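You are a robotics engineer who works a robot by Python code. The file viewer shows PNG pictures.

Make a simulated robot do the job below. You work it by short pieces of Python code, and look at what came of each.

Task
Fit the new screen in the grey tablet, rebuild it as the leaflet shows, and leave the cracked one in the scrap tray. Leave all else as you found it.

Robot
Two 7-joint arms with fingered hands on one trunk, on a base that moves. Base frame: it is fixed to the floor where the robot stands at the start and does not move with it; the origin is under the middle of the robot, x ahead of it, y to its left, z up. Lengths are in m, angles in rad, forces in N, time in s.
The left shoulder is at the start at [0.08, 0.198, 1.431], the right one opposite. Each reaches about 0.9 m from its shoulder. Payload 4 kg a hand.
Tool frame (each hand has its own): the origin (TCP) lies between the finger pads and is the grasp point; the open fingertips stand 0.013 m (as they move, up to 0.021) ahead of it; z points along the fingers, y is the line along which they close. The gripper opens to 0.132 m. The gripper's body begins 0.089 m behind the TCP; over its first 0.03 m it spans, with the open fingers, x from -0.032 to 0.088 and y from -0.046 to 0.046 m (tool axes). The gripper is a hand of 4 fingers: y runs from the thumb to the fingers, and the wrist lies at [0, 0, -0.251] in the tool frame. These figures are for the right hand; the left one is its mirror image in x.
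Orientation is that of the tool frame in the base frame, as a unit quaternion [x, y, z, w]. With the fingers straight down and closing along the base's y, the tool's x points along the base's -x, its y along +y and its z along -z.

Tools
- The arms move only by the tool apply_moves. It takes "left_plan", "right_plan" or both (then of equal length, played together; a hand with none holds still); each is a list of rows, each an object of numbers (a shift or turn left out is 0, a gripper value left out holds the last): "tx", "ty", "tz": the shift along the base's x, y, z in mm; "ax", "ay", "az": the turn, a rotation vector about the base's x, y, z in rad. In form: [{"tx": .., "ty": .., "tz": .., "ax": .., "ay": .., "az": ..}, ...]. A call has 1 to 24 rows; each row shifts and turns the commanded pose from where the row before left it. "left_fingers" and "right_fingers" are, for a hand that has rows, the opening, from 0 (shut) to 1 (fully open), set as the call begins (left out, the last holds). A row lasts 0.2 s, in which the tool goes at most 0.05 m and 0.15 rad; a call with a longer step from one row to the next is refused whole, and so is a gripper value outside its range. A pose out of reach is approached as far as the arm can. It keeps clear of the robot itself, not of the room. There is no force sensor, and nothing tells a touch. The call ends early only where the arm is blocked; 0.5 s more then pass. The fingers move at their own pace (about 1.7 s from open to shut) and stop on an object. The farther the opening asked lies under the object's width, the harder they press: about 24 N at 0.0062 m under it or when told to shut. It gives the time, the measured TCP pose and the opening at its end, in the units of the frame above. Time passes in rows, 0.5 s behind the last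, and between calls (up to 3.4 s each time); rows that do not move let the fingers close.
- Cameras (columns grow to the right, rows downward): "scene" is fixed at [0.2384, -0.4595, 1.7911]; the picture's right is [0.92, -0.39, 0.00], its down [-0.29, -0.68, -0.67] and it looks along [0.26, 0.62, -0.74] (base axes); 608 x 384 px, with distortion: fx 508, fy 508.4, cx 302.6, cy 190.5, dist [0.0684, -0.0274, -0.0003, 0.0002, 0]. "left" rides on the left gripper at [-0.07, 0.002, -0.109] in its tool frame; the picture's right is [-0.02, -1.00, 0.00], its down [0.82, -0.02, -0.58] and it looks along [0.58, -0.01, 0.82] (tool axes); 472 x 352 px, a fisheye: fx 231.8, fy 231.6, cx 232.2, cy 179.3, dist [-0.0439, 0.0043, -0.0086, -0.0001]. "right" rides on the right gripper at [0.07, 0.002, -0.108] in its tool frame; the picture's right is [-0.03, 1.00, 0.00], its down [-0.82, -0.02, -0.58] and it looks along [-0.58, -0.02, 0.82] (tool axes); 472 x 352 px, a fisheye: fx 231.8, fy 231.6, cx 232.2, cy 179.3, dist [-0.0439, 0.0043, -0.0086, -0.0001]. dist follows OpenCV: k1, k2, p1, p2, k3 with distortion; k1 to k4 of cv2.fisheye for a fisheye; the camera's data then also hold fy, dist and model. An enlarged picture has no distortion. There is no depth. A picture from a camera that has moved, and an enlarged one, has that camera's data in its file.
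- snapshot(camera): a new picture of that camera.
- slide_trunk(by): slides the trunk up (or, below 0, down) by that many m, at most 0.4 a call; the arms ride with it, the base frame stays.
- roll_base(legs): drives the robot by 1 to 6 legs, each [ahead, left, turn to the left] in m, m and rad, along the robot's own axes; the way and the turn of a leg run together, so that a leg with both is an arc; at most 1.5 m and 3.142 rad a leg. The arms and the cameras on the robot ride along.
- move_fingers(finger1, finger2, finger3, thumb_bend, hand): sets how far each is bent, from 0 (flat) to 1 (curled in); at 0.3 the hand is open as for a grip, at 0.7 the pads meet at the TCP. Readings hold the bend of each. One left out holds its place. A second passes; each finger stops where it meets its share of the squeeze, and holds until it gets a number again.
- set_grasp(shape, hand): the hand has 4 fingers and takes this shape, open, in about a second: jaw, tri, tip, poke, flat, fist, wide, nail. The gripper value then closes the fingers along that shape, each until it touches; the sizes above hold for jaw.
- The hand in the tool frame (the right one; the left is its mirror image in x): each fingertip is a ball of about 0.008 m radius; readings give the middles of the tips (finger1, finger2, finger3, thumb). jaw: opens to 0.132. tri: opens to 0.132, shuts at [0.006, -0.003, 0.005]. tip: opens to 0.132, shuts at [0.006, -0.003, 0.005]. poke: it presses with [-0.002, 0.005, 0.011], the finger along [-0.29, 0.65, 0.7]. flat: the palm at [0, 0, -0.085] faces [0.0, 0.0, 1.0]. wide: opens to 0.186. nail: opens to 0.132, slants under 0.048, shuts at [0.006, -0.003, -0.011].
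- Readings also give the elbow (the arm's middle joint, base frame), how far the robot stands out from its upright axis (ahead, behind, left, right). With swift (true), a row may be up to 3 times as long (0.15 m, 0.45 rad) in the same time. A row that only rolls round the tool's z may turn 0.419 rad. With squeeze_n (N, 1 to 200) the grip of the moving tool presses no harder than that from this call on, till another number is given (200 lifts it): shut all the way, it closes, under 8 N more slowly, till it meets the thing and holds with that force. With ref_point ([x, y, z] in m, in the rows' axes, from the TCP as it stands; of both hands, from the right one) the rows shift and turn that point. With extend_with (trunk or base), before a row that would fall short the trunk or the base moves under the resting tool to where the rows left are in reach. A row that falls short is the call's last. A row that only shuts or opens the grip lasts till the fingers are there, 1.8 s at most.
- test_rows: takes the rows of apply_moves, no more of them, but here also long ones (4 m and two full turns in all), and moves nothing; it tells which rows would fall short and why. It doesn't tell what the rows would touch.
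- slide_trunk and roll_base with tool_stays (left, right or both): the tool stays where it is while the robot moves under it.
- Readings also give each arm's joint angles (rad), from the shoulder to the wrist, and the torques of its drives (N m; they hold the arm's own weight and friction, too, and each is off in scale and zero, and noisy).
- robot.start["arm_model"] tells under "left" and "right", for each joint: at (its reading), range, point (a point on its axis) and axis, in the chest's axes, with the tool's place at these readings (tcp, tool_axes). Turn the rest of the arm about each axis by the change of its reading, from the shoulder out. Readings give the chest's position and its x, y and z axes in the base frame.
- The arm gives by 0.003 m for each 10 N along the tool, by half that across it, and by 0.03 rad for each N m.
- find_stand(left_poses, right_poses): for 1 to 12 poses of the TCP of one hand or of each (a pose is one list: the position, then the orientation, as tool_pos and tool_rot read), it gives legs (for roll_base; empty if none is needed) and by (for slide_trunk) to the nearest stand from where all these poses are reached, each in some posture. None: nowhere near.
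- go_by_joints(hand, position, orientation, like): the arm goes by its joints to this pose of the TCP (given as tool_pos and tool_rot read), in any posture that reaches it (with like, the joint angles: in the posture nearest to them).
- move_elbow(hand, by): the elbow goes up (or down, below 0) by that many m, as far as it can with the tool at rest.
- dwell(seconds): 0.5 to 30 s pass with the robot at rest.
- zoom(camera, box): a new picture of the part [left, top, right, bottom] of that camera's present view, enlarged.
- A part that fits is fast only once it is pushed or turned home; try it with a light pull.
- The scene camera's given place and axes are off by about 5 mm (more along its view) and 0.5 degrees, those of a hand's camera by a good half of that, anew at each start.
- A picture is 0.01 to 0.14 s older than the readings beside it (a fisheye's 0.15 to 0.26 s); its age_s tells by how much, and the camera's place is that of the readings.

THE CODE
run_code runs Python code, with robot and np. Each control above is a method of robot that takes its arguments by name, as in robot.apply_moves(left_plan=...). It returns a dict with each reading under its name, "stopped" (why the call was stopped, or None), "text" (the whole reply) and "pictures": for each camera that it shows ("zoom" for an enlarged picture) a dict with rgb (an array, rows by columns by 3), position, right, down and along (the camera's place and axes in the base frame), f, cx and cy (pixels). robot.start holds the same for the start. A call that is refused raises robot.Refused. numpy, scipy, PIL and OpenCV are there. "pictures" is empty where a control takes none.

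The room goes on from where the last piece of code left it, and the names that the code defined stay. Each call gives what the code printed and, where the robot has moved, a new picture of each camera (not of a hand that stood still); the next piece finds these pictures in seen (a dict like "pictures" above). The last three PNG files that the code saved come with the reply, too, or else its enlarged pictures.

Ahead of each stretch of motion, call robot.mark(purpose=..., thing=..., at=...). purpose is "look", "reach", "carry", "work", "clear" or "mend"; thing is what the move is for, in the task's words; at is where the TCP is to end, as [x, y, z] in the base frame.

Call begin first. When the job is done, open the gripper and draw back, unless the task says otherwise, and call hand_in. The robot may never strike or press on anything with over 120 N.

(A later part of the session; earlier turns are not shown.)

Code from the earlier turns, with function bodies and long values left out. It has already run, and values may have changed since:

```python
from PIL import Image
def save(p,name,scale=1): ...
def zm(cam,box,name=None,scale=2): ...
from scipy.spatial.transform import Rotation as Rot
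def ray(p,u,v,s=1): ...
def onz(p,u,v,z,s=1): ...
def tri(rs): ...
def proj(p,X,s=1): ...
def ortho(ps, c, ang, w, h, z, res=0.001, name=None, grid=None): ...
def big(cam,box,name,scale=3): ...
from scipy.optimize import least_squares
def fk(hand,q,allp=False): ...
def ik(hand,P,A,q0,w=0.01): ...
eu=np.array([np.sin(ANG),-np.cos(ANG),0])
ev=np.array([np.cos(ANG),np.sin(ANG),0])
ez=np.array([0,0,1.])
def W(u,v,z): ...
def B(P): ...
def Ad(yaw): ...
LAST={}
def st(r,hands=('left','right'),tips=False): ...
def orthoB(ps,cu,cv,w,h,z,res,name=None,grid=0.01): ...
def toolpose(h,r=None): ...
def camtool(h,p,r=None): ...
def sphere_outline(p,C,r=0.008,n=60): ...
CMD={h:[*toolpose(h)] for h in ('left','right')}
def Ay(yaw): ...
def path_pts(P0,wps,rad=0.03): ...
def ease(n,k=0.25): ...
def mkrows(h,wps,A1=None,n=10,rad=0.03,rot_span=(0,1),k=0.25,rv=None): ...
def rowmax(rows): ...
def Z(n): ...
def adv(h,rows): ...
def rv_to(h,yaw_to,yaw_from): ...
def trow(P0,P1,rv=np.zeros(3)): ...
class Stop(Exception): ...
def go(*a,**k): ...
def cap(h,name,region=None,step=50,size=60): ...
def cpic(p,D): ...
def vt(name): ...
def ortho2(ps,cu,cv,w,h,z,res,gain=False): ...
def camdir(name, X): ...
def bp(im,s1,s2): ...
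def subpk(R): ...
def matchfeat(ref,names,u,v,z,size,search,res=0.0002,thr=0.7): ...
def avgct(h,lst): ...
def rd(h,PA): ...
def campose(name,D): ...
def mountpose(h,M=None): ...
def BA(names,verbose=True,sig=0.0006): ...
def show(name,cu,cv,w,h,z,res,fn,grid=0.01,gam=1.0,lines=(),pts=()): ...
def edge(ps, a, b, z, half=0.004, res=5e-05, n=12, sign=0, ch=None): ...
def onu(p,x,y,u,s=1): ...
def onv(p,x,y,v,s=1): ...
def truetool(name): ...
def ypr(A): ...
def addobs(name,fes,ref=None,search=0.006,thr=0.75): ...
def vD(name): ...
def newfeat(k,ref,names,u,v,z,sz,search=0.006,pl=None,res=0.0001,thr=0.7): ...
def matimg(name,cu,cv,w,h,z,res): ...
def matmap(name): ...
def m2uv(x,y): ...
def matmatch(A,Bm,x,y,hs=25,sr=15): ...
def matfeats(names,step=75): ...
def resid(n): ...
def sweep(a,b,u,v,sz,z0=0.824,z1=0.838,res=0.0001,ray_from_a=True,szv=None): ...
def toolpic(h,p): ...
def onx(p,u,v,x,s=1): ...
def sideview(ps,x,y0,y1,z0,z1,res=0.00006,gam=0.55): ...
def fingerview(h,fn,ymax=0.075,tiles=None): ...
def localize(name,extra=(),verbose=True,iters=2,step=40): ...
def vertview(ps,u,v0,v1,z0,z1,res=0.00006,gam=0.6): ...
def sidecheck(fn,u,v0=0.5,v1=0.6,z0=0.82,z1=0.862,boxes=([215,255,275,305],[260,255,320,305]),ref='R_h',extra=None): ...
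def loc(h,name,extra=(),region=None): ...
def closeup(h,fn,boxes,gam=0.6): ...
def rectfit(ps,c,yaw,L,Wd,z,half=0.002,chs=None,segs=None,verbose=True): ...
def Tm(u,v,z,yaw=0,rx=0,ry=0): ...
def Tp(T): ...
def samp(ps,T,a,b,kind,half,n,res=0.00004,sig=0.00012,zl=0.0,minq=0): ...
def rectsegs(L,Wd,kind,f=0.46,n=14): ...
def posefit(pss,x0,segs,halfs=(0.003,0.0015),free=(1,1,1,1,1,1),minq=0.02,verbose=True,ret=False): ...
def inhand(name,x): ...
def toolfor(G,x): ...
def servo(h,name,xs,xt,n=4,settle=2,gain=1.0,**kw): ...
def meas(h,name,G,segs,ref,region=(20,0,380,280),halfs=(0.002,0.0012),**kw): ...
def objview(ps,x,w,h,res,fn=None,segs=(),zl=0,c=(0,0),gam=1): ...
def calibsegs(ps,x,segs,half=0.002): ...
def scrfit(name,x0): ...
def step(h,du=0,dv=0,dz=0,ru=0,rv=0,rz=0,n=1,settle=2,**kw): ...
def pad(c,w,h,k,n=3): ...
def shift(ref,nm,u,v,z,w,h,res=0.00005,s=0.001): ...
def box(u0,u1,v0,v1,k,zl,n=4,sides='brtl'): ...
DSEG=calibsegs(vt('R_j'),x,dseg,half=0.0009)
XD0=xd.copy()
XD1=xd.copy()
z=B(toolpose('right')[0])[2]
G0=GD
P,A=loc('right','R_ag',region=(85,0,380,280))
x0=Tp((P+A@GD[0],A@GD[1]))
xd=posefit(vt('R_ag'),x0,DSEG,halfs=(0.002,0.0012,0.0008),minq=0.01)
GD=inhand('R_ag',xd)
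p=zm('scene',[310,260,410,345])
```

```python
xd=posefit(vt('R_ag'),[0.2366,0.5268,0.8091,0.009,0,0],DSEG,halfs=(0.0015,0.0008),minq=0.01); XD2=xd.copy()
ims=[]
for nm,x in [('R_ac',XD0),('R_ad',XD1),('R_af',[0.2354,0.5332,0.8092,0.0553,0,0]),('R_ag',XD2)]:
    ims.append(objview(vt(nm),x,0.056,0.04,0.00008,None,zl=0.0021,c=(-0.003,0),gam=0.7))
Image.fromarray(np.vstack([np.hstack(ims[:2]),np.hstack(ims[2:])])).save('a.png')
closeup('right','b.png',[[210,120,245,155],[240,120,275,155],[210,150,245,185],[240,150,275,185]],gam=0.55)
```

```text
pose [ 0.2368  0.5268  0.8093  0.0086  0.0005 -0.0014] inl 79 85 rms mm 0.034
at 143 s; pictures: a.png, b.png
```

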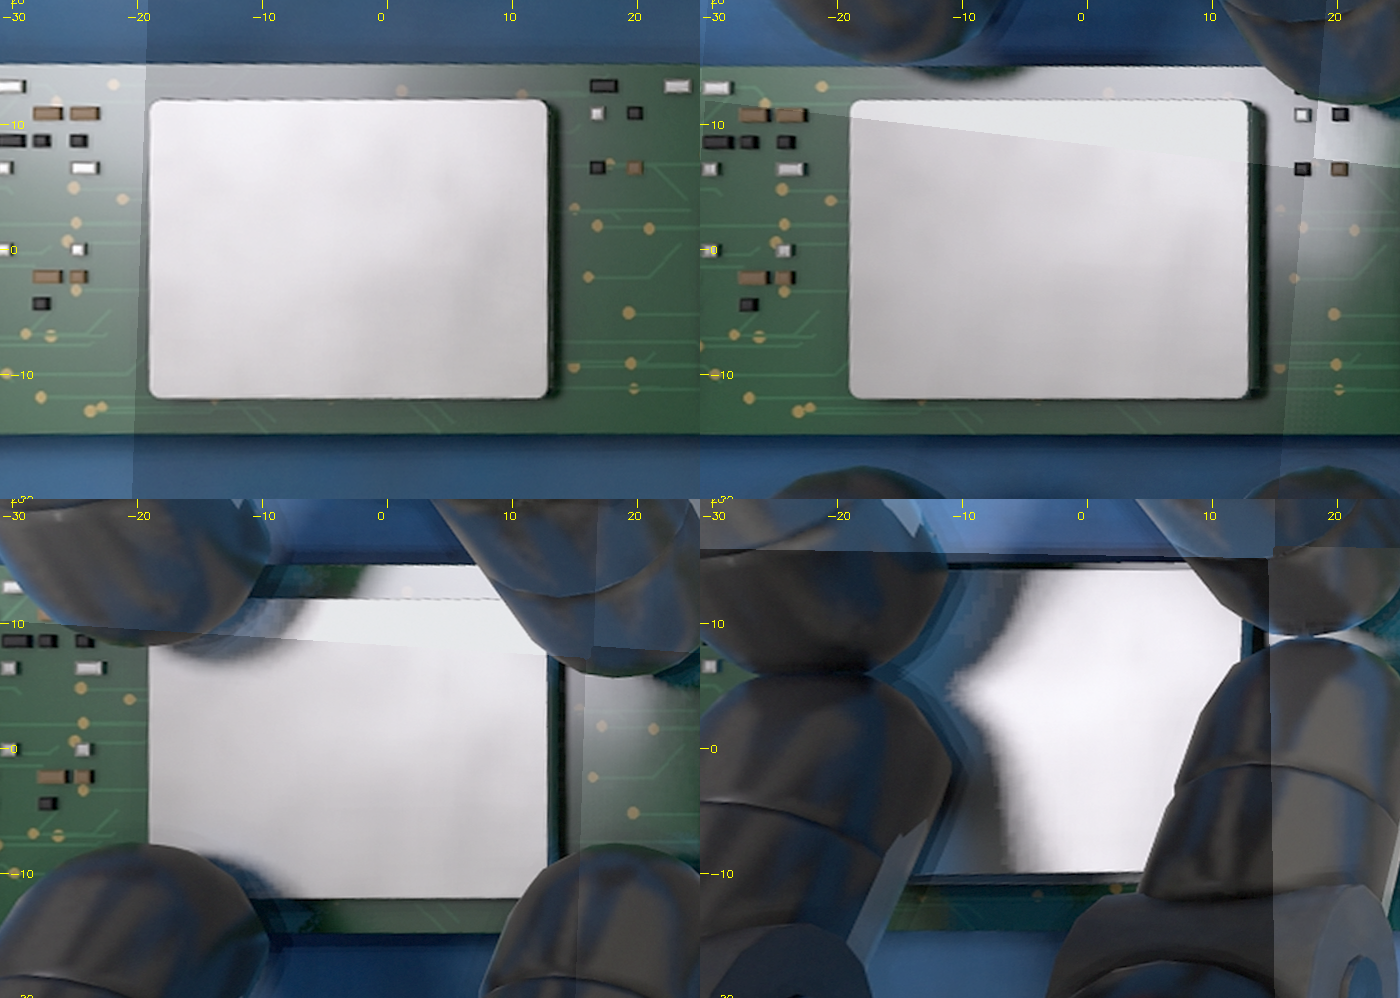

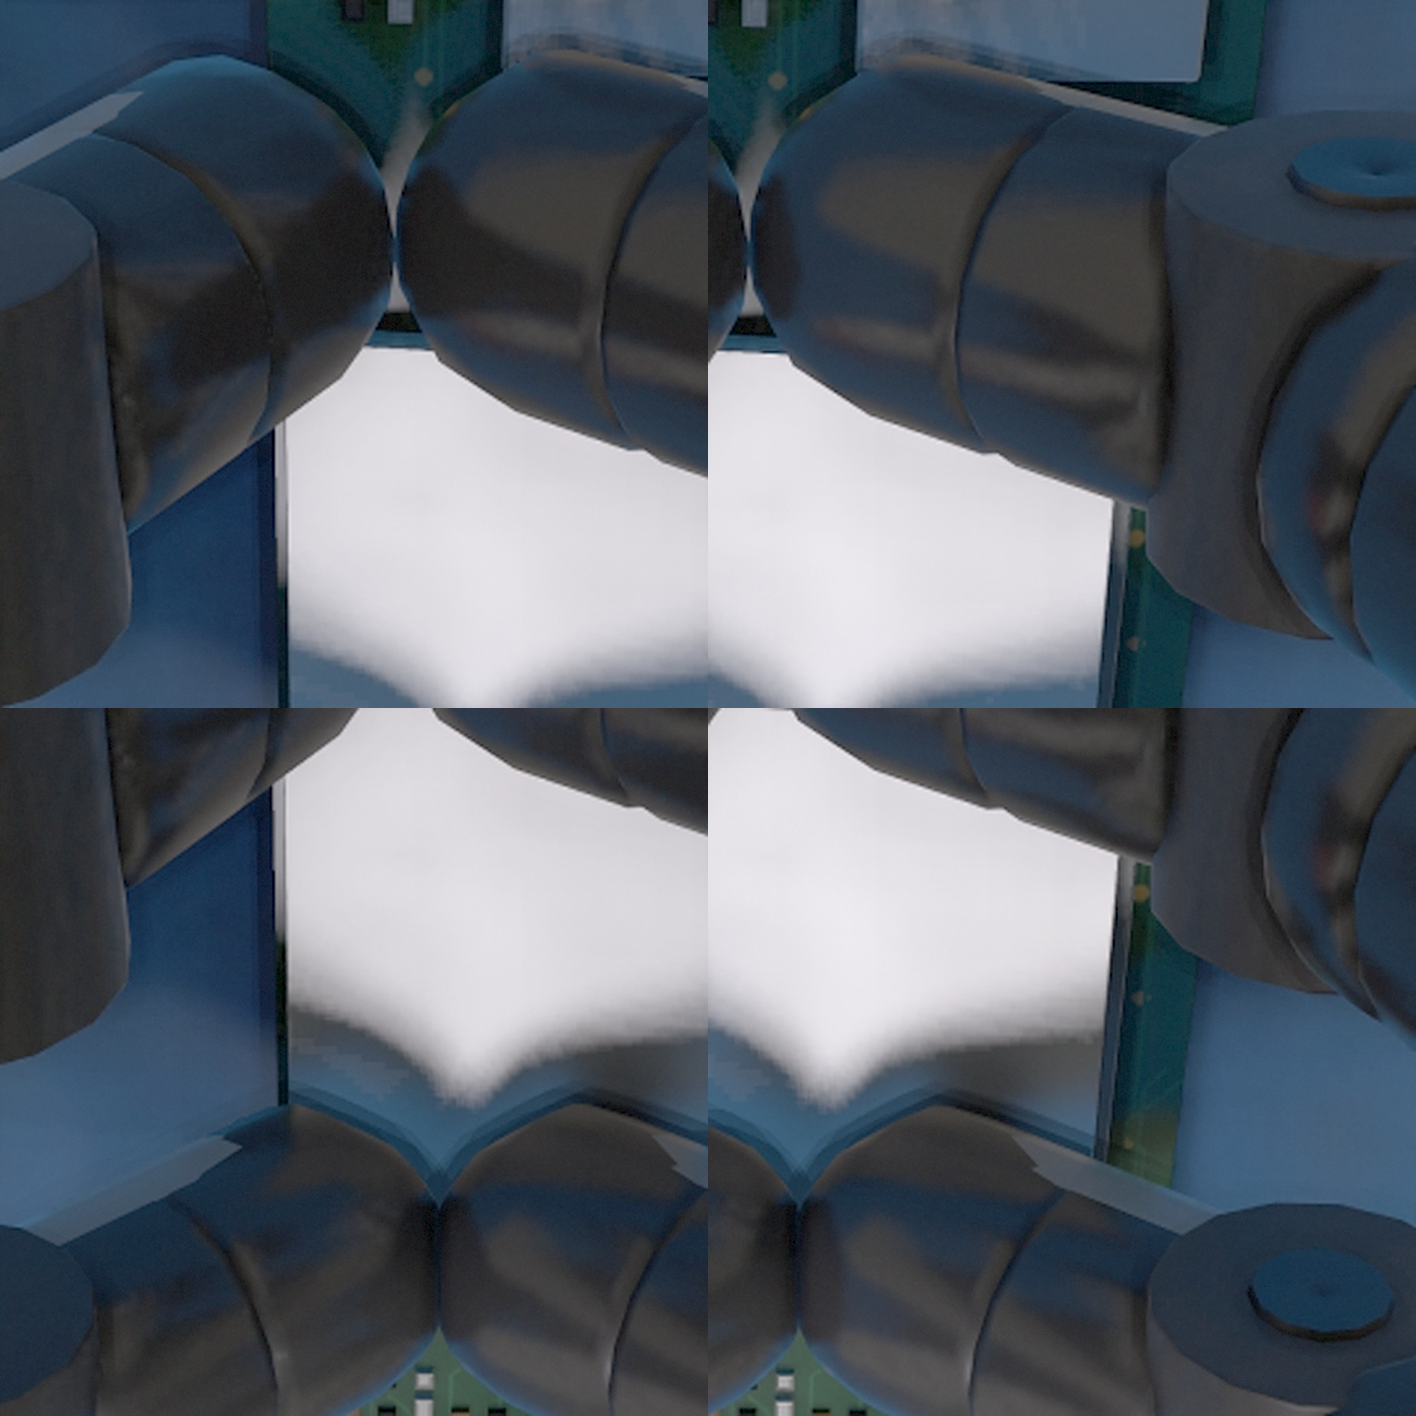

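```python
robot.mark(purpose='mend',thing='main board',at=[float(x) for x in W(0.2808,0.5272,0.8066)])
p0=B(CMD['right'][0])
rr=mkrows('right',[W(p0[0],p0[1],0.845),W(0.2808,0.529,0.845)],Ay(np.pi+0.0086),n=5,rad=0.008,rot_span=(0.3,1))
r=go(right=rr)
r=robot.set_grasp(shape='nail',hand='right'); st(r,('right',),True)
P,A=loc('right','R_ah',region=(85,0,380,290))
xd=posefit(vt('R_ah'),XD2,DSEG,halfs=(0.002,0.0012,0.0008),minq=0.01)
a=objview(vt('R_ah'),xd,0.19,0.05,0.00014,None,gam=0.7)
b=objview(vt('R_ah'),xd,0.056,0.04,0.00008,None,zl=0.0021,c=(-0.003,0),gam=0.7)
o=np.zeros((a.shape[0]+b.shape[0],a.shape[1],3),np.uint8);o[:a.shape[0]]=a;o[a.shape[0]:,:b.shape[1]]=b
Image.fromarray(o).save('a.png')
p=zm('scene',[325,278,375,322]); save(p,'b.png',1.5)
```

```text
t 145.0 stopped None
right uvz [0.2811 0.5272 0.8428] yaw -3.1337 zaxis [-0.0006 -0.0028 -1.    ] w 0.0001 q [ 0.3  -0.65  0.97  1.46  0.8  -2.23 -2.64]
   cmd [0.2808 0.529  0.845 ] meas-cmd mm [ 0.3 -1.8 -2.2] rot [-0.0028  0.0006 -0.0007]
t 145.9 stopped None
right uvz [0.281  0.5273 0.8428] yaw -3.1337 zaxis [-0.0006 -0.0028 -1.    ] w 0.1223 q [ 0.3  -0.65  0.97  1.46  0.8  -2.23 -2.64]
   tips [[0.0178, 0.07, 0.0072], [-0.0181, 0.0708, 0.0074], [-0.0182, -0.0688, 0.0066], [0.0185, -0.0683, 0.0072]] tq [0.04, 3.2, 15.3, 8.47, -0.07, 0.02, -0.01]
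R_ah n 91 91 res med/max 0.08 0.47 corr [ 1.3  0.2  0.1 -0.1  1.4  0.7] 
   tool [0.2807 0.5274 0.8434] [-3.1334  0.0026 -0.0028]
   true-cmd mm [-0.09 -1.6  -1.58] rot [-0.0028 -0.0026 -0.0004]
pose [ 0.2382  0.5254  0.8094  0.0564  0.0157 -0.0009] inl 42 52 rms mm 0.064
at 147 s; pictures: scene, right, a.png, b.png
```

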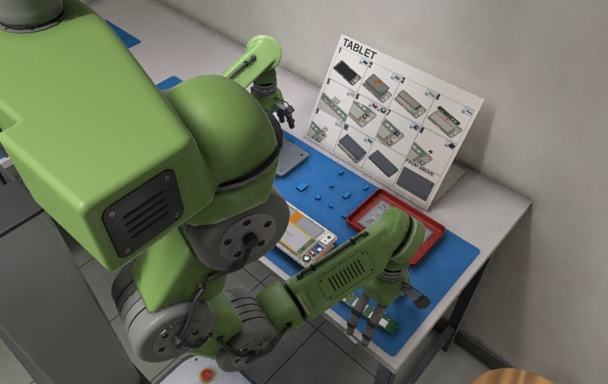

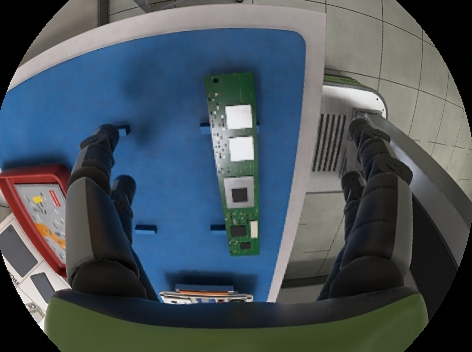

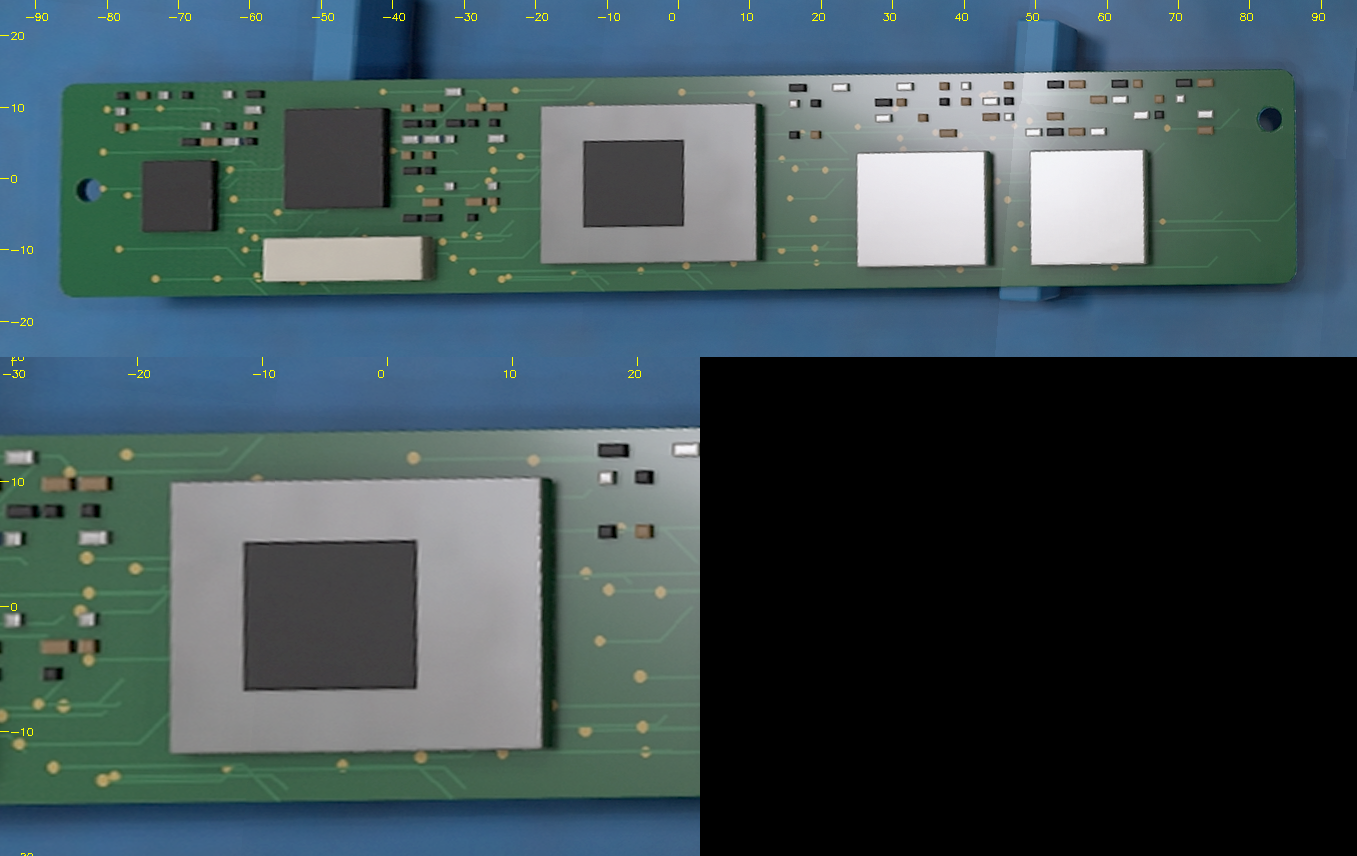

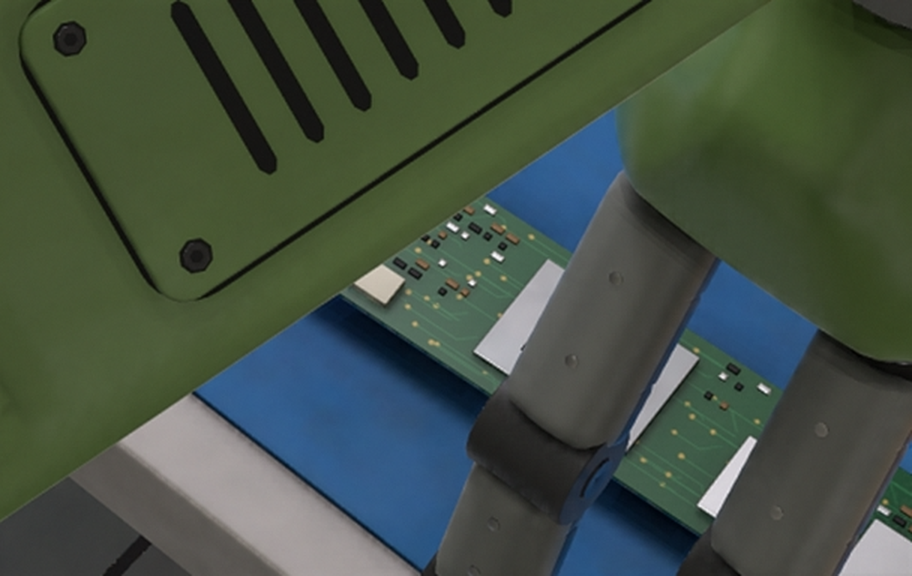

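```python
ps=robot.snapshot(camera='scene')['pictures']['scene']; save(ps,'s.png',2.4)
pl=robot.snapshot(camera='left')['pictures']['left']; save(pl,'l.png',2.4)
pr=robot.snapshot(camera='right')['pictures']['right']; save(pr,'r.png',2.8)
```

```text
at 147 s; pictures: s.png, l.png, r.png
```

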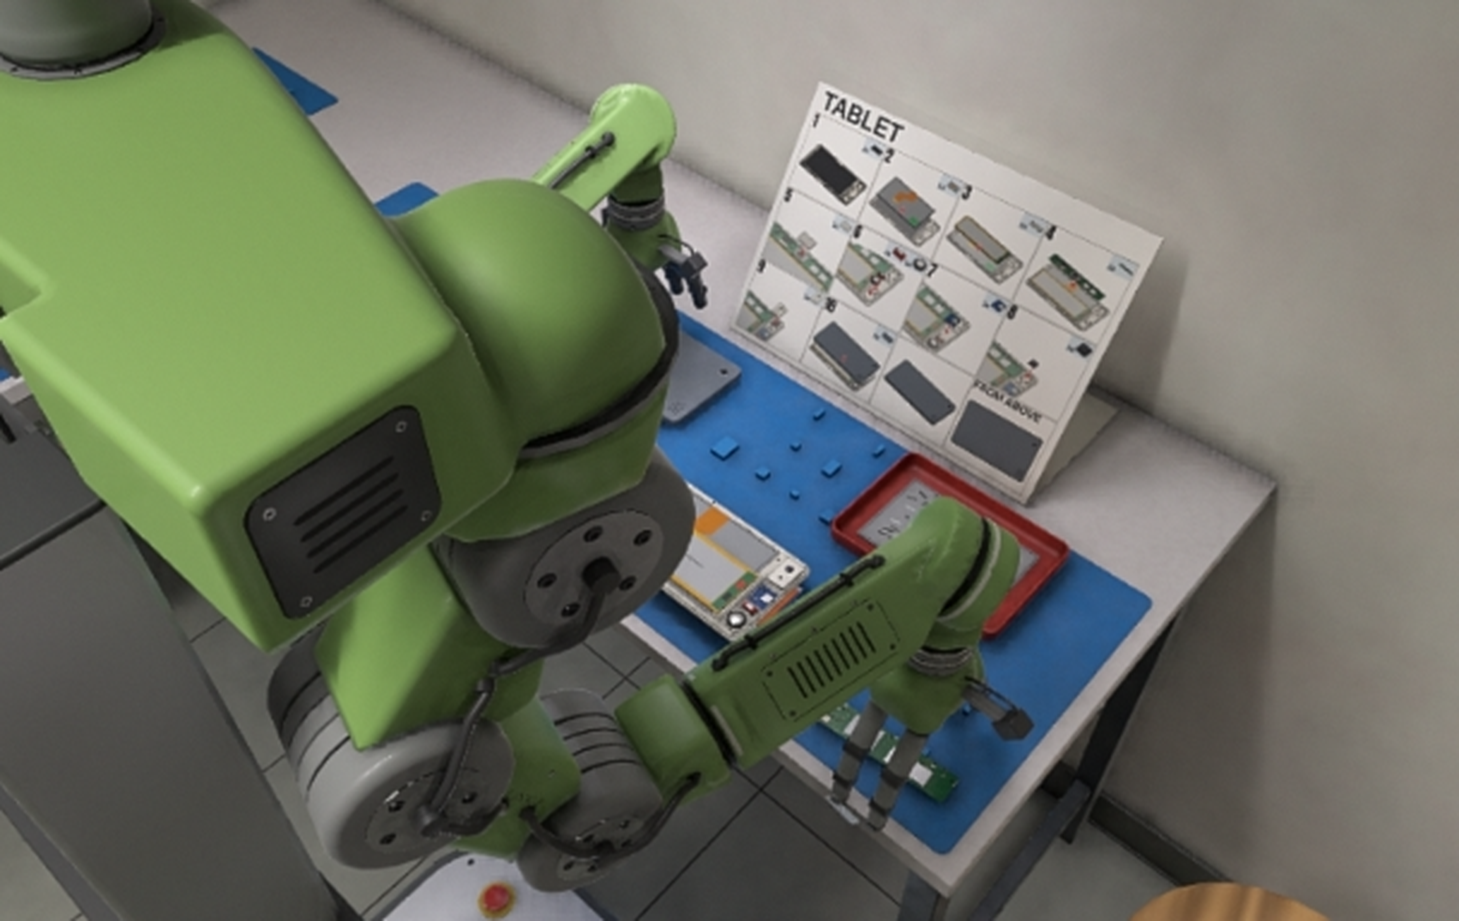

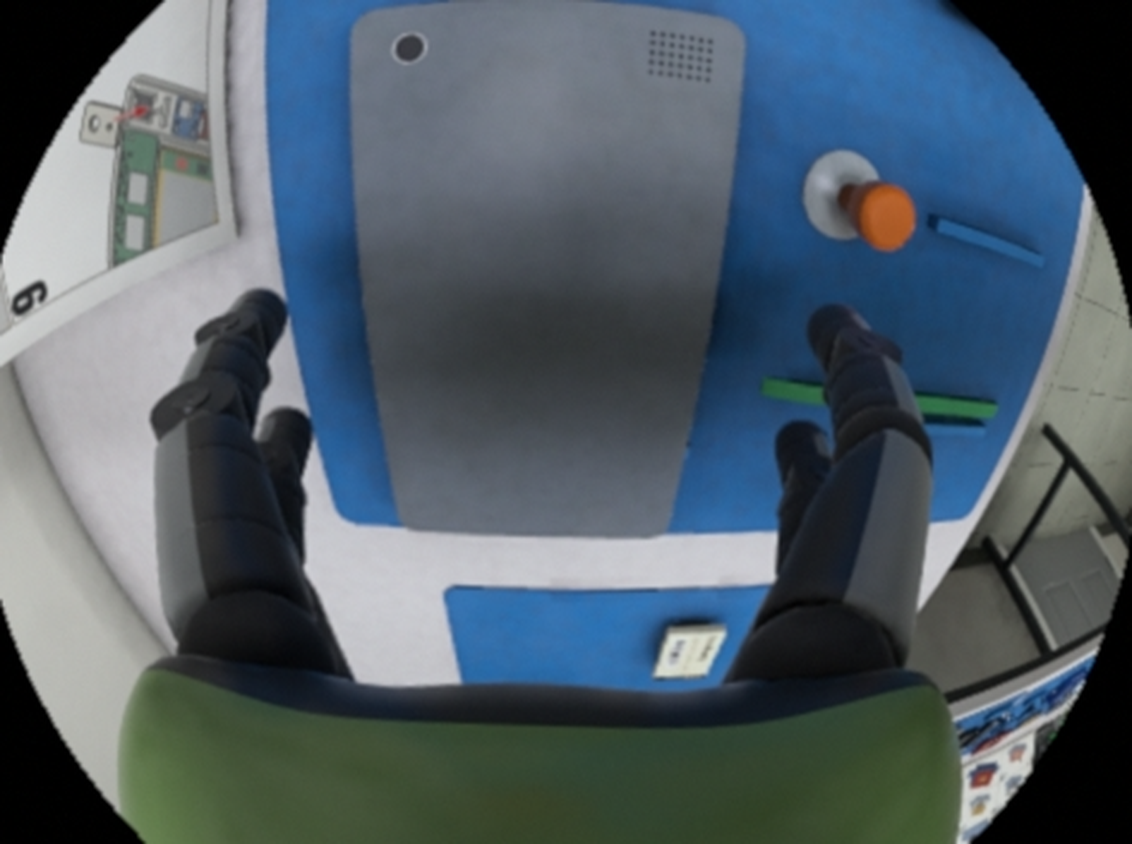

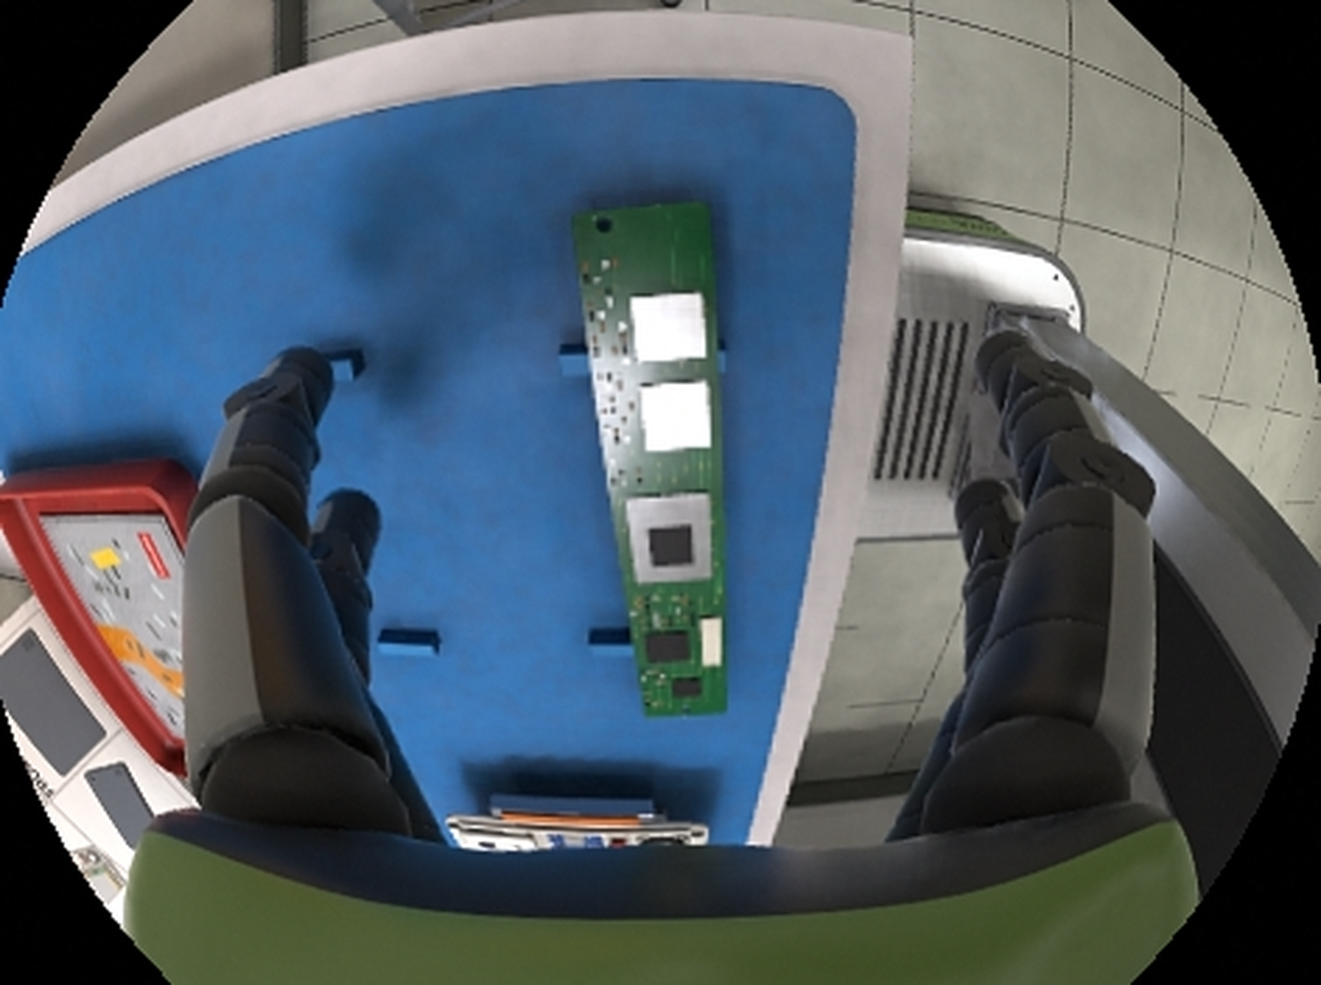

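```python
p=zm('scene',[332,316,382,356]); save(p,'a.png',2); print(p.get('age_s'))
closeup('right','b.png',[[325,155,385,215],[330,105,390,165]],gam=0.5)
r=robot.snapshot(camera='scene'); print(r['text'][:500])
```

```text
0.097
taken
at 147 s; pictures: a.png, b.png
```

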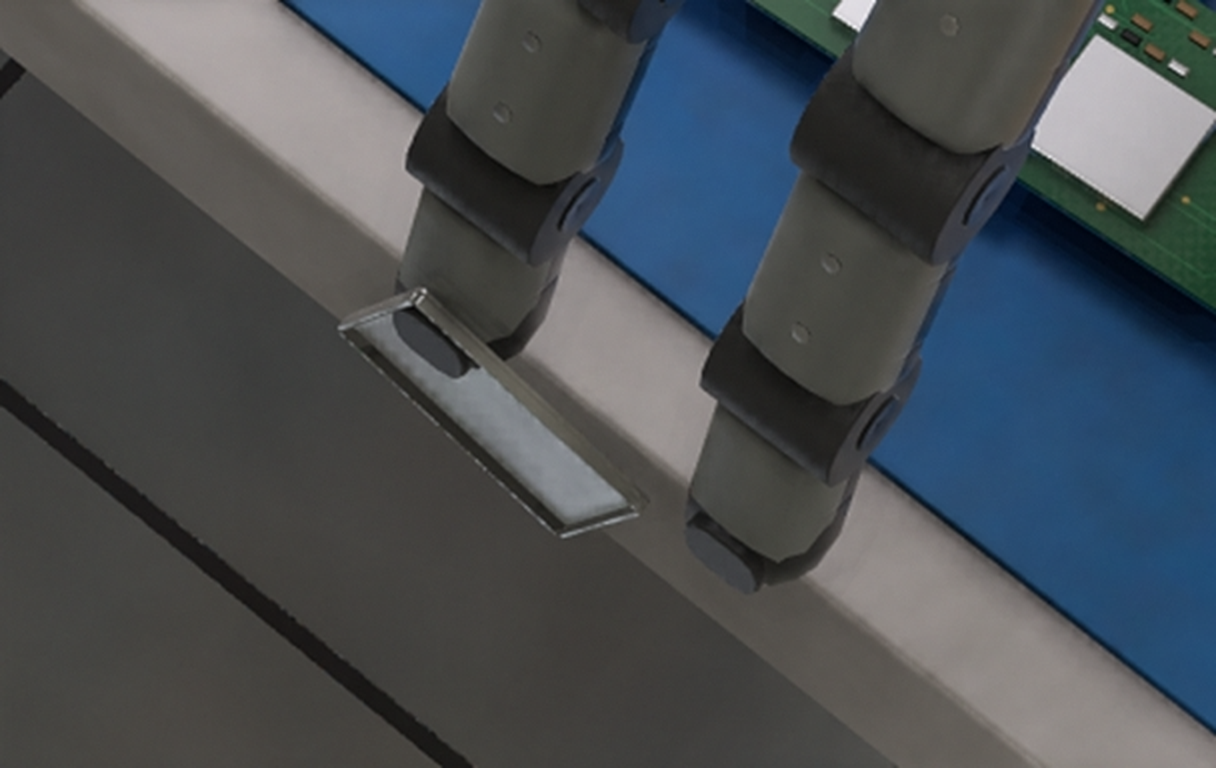

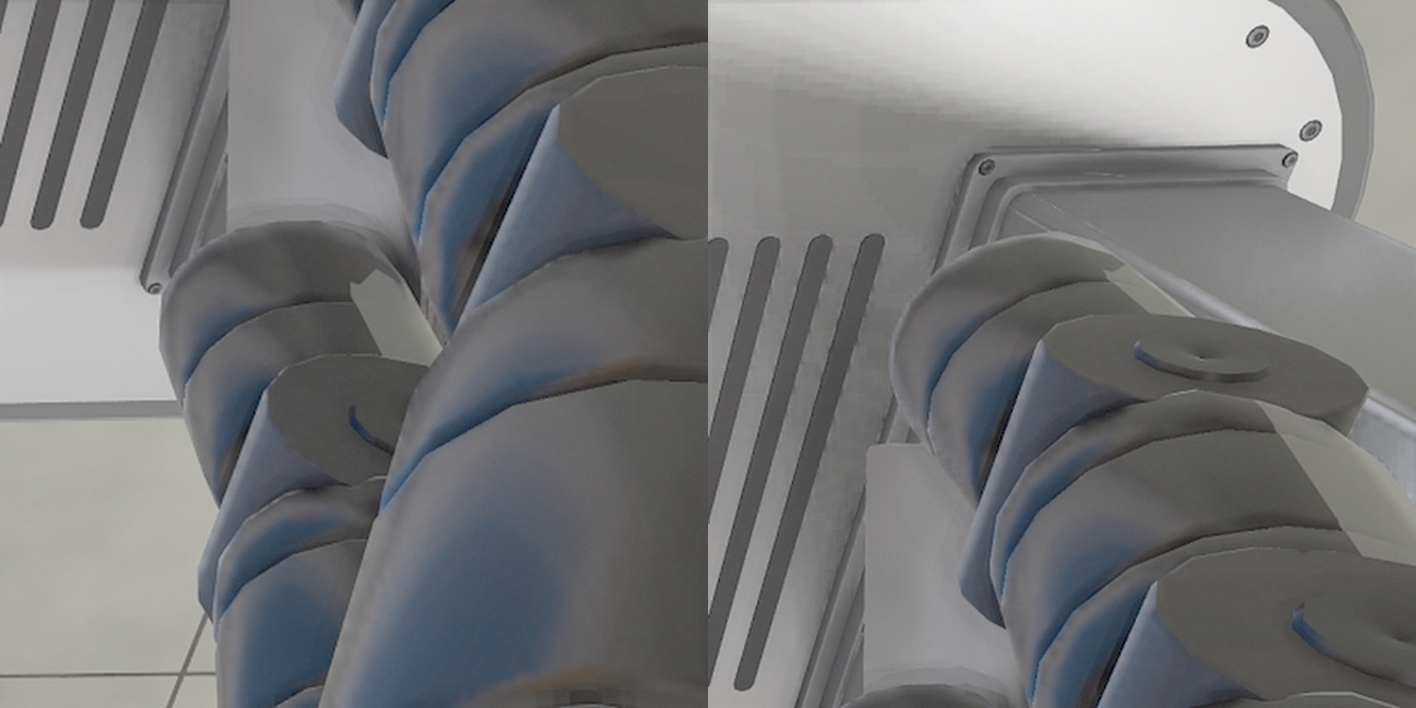

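```python
sp=cpic(zm('scene',[332,316,382,356]),vD('S0'))
z1=cpic(zm('right',[325,155,385,215]),vD('R_ah')); z2=cpic(zm('right',[330,105,390,165]),vD('R_ah'))
P,A=truetool('R_ah')
print(sp['rgb'].shape,z1['rgb'].shape)
LL,LW,LH=0.032,0.024,0.0021
cs=np.array([[418,291],[340,328],[562,537],[641,513]])/2-0.25
def lidpts(x):
    R=Rot.from_rotvec(x[3:]).as_matrix()
    Rb=np.stack([eu,ev,ez],1)
    return lambda q:W(*x[:3])+(Rb@R@np.array(q).T).T
k=z1['rgb'].shape[1]/708
def res(x):
    f=lidpts(x); rim=f([[-LL/2,-LW/2,-LH],[-LL/2,LW/2,-LH],[LL/2,LW/2,-LH],[LL/2,-LW/2,-LH]])
    e=list(((proj(sp,rim)-cs)/3).ravel())
    c=proj(z2,f([[LL/2,LW/2,0]]))[0]; e+=list((c-np.array([866-708,443])*k)/3)
    ln=proj(z1,f([[LL/2,LW/2,0],[-LL/2,LW/2,0]])); d=ln[1]-ln[0]; d/=np.linalg.norm(d)
    for q in ([228,10],[228,220]):
        q=np.array(q)*k-ln[0]; e.append((q[0]*d[1]-q[1]*d[0])/3)
    return np.array(e)
s=least_squares(res,[0.273,0.452,0.822,-1.3,0,0],x_scale=[.001]*3+[.05]*3); print(s.x,np.round(s.fun,1))
f=lidpts(s.x)
for q in [[-LL/2,-LW/2,0],[LL/2,-LW/2,0],[-LL/2,LW/2,0],[LL/2,LW/2,0]]: print(B(f([q])[0]),'tool',A.T@(f([q])[0]-P))
print(LAST['right_fingertips'],LAST['right_shape'],LAST['right_bend'])
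r=robot.test_rows(right_plan=[dict(tz=10.)]); print(r['text'])
xd=posefit(vt('R_ah'),[0.2382,0.5245,0.8093,0.068,0,0],DSEG,halfs=(0.002,0.0012,0.0008),minq=0.01); XD3=xd.copy()
show('R_ah',0.22,0.58,0.3,0.24,0.800,0.00025,'a.png',gam=0.8)
```

```text
(384, 608, 3) (472, 472, 3)
[ 0.2717  0.4463  0.8302 -1.4736  0.2709  0.3654] [-0.3  0.4 -0.2 -0.3  0.3  0.7  0.8 -0.   0.1  0.6 -0.3  0.5]
[0.2619 0.4444 0.8475] tool [-0.0195  0.0829 -0.0039]
[0.2912 0.4467 0.8349] tool [0.0098 0.0807 0.0088]
[0.2523 0.4458 0.8256] tool [-0.0292  0.0813  0.018 ]
[0.2816 0.4482 0.8129] tool [0.0001 0.0792 0.0307]
[[0.0178, 0.07, 0.0072], [-0.0181, 0.0708, 0.0074], [-0.0182, -0.0688, 0.0066], [0.0185, -0.0683, 0.0072]] nail [0.32, 0.32, 0.33, 0.33]
every row is in reach
right fingertips at the last pose, as now bent (base frame): [[0.538, -0.08, 0.85], [0.522, -0.048, 0.85], [0.657, 0.016, 0.85], [0.672, -0.017, 0.85]]
pose [ 0.2382  0.5248  0.8093  0.0679  0.0025 -0.0003] inl 77 85 rms mm 0.046
at 147 s; pictures: scene, a.png
```

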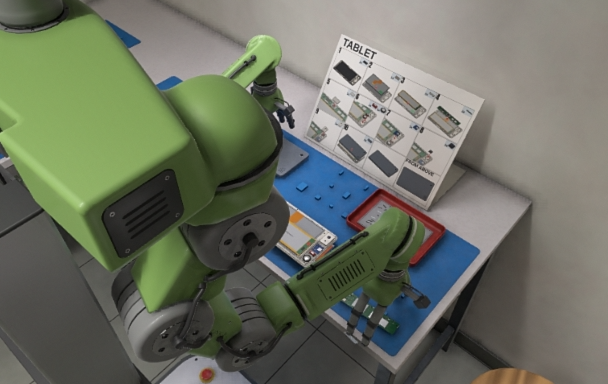

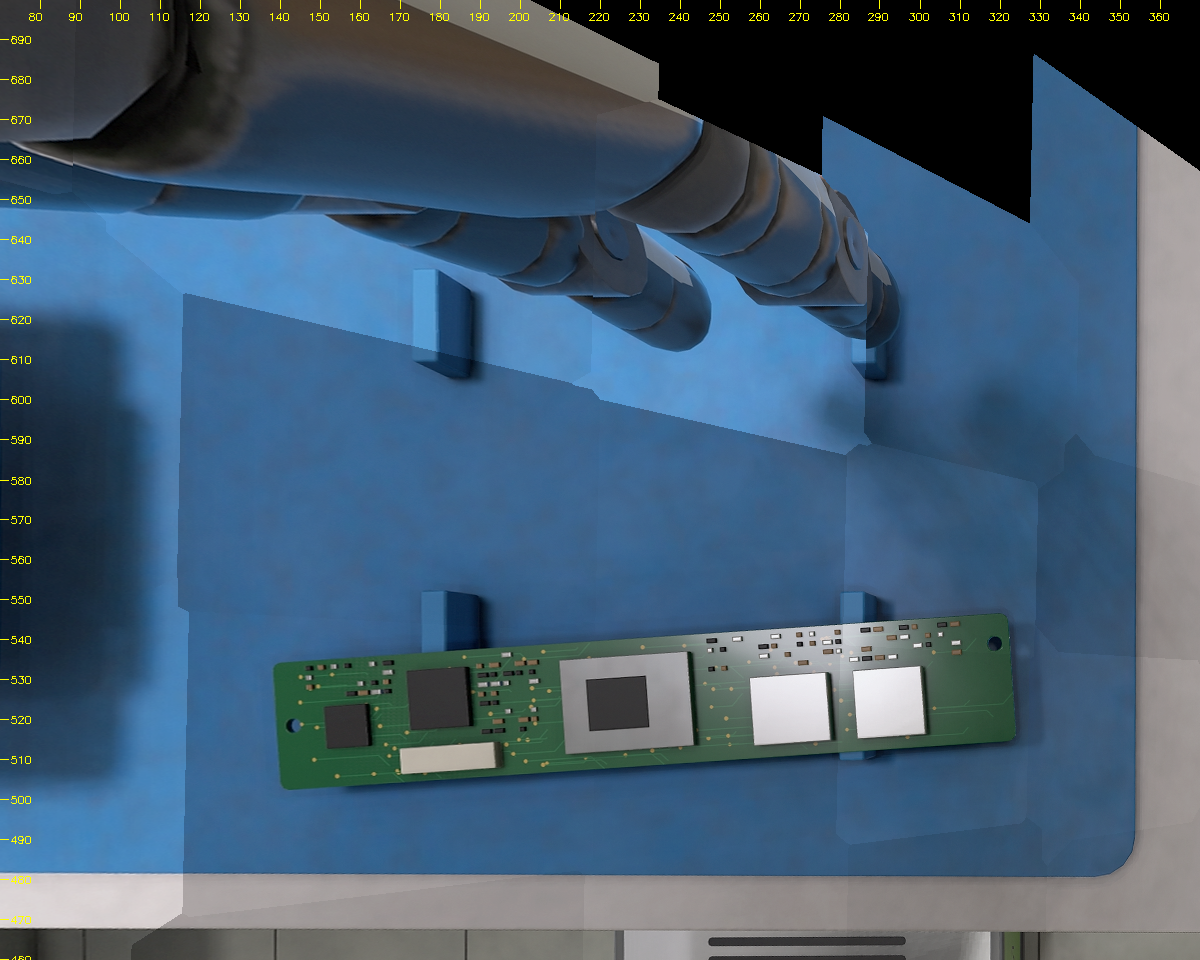

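```python
robot.mark(purpose='mend',thing='shield',at=[float(x) for x in W(0.246,0.607,0.816)])
rr=mkrows('right',[W(0.275,0.56,0.853),W(0.246,0.607,0.853)],Ay(np.pi),n=11,rad=0.02,k=0.45)+Z(1)
print(rowmax(rr))
r=go(right=rr,tips=True)
sp=robot.snapshot(camera='scene')['pictures']['scene']
P,A=toolpose('right'); c=proj(cpic(sp,vD('S0')),(P+A@np.array([-0.01,0.075,0.015]))[None])[0]; print(c)
p=zm('scene',[c[0]-30,c[1]-22,c[0]+30,c[1]+22]); save(p,'a.png',2)
```

```text
(np.float64(12.397226030942518), np.float64(0.0012229244469979899))
t 149.2 stopped None
right uvz [0.2449 0.6073 0.852 ] yaw -3.1436 zaxis [-0.0028  0.0006 -1.    ] w 0.1311 q [ 0.14 -0.41  0.99  1.22  0.81 -2.24 -2.47]
   tips [[0.0184, 0.0737, 0.0048], [-0.019, 0.076, 0.0047], [-0.0181, -0.0737, 0.0047], [0.0181, -0.0739, 0.0053]] tq [0.03, 5.77, 17.11, 8.95, -0.07, 0.09, -0.04]
   cmd [0.246 0.607 0.853] meas-cmd mm [-1.1  0.3 -1. ] rot [ 0.0006  0.0028 -0.002 ]
[363.1239 296.1061]
at 149 s; pictures: scene, right, a.png
```

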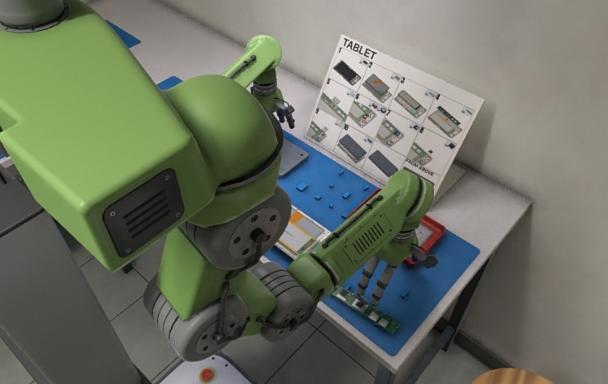

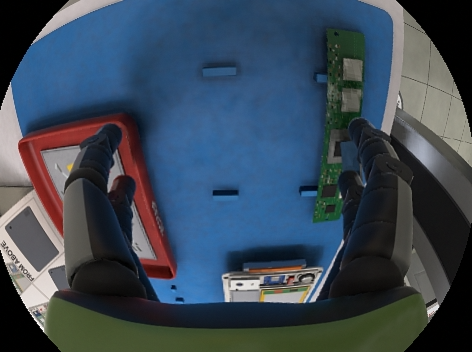

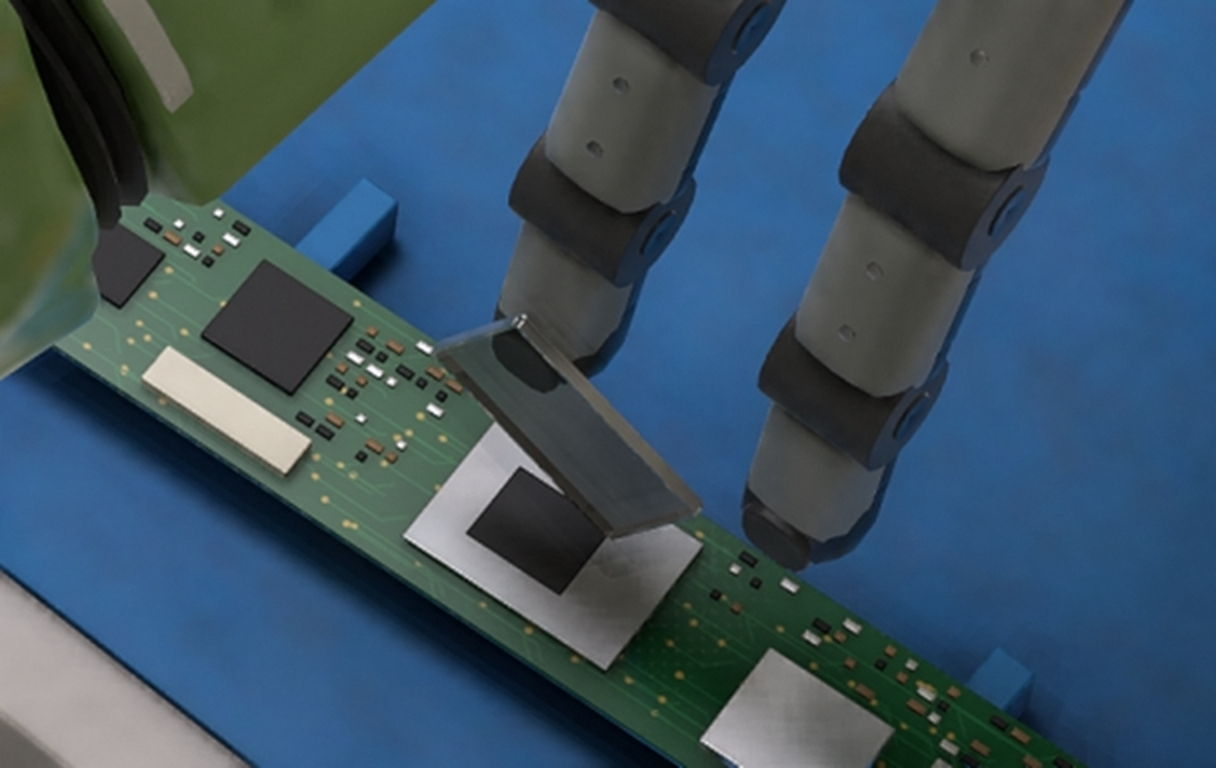

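```python
r=robot.move_fingers(finger1=0.58,finger2=0.59,finger3=0.5,thumb_bend=0.5,hand='right'); st(r,('right',),True)
r=go(right=Z(1),tips=True)
P,A=loc('right','R_ai',region=(85,0,380,290))
sp=robot.snapshot(camera='scene')['pictures']['scene']
c=proj(cpic(sp,vD('S0')),(P+A@np.array([-0.01,0.025,0.015]))[None])[0]
p=zm('scene',[c[0]-30,c[1]-22,c[0]+30,c[1]+22]); save(p,'a.png',2)
closeup('right','b.png',[[200,110,310,220]],gam=0.7)
```

```text
t 150.6 stopped None
right uvz [0.245  0.6071 0.8519] yaw -3.1436 zaxis [-0.0028  0.0006 -1.    ] w 0.0906 q [ 0.14 -0.41  0.99  1.22  0.81 -2.24 -2.47]
   tips [[0.0182, 0.0467, 0.0098], [-0.0179, 0.051, 0.0103], [-0.0177, -0.0582, 0.008], [0.0186, -0.0584, 0.0077]] tq [0.1, 6.52, 17.29, 8.62, -0.05, 0.09, -0.01]
t 151.4 stopped None
right uvz [0.245  0.6071 0.8519] yaw -3.1436 zaxis [-0.0028  0.0006 -1.    ] w 0.0653 q [ 0.14 -0.41  0.99  1.22  0.81 -2.24 -2.47]
   tips [[0.0189, 0.0372, 0.0088], [-0.0183, 0.0377, 0.0098], [-0.0179, -0.0497, 0.0072], [0.018, -0.0431, 0.0059]] tq [-0.13, 6.43, 16.89, 8.5, -0.05, 0.03, 0.03]
   cmd [0.246 0.607 0.853] meas-cmd mm [-1.   0.1 -1.1] rot [ 0.0006  0.0028 -0.002 ]
R_ai n 139 139 res med/max 0.1 0.49 corr [-1.6  1.1  0.1  0.7  0.2  0.3] 
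   tool [0.2456 0.6066 0.8523] [ 3.1412 -0.0031  0.0005]
   true-cmd mm [-0.4  -0.44 -0.72] rot [ 0.0005  0.0031 -0.0004]
at 157 s; pictures: scene, right, a.png, b.png
```

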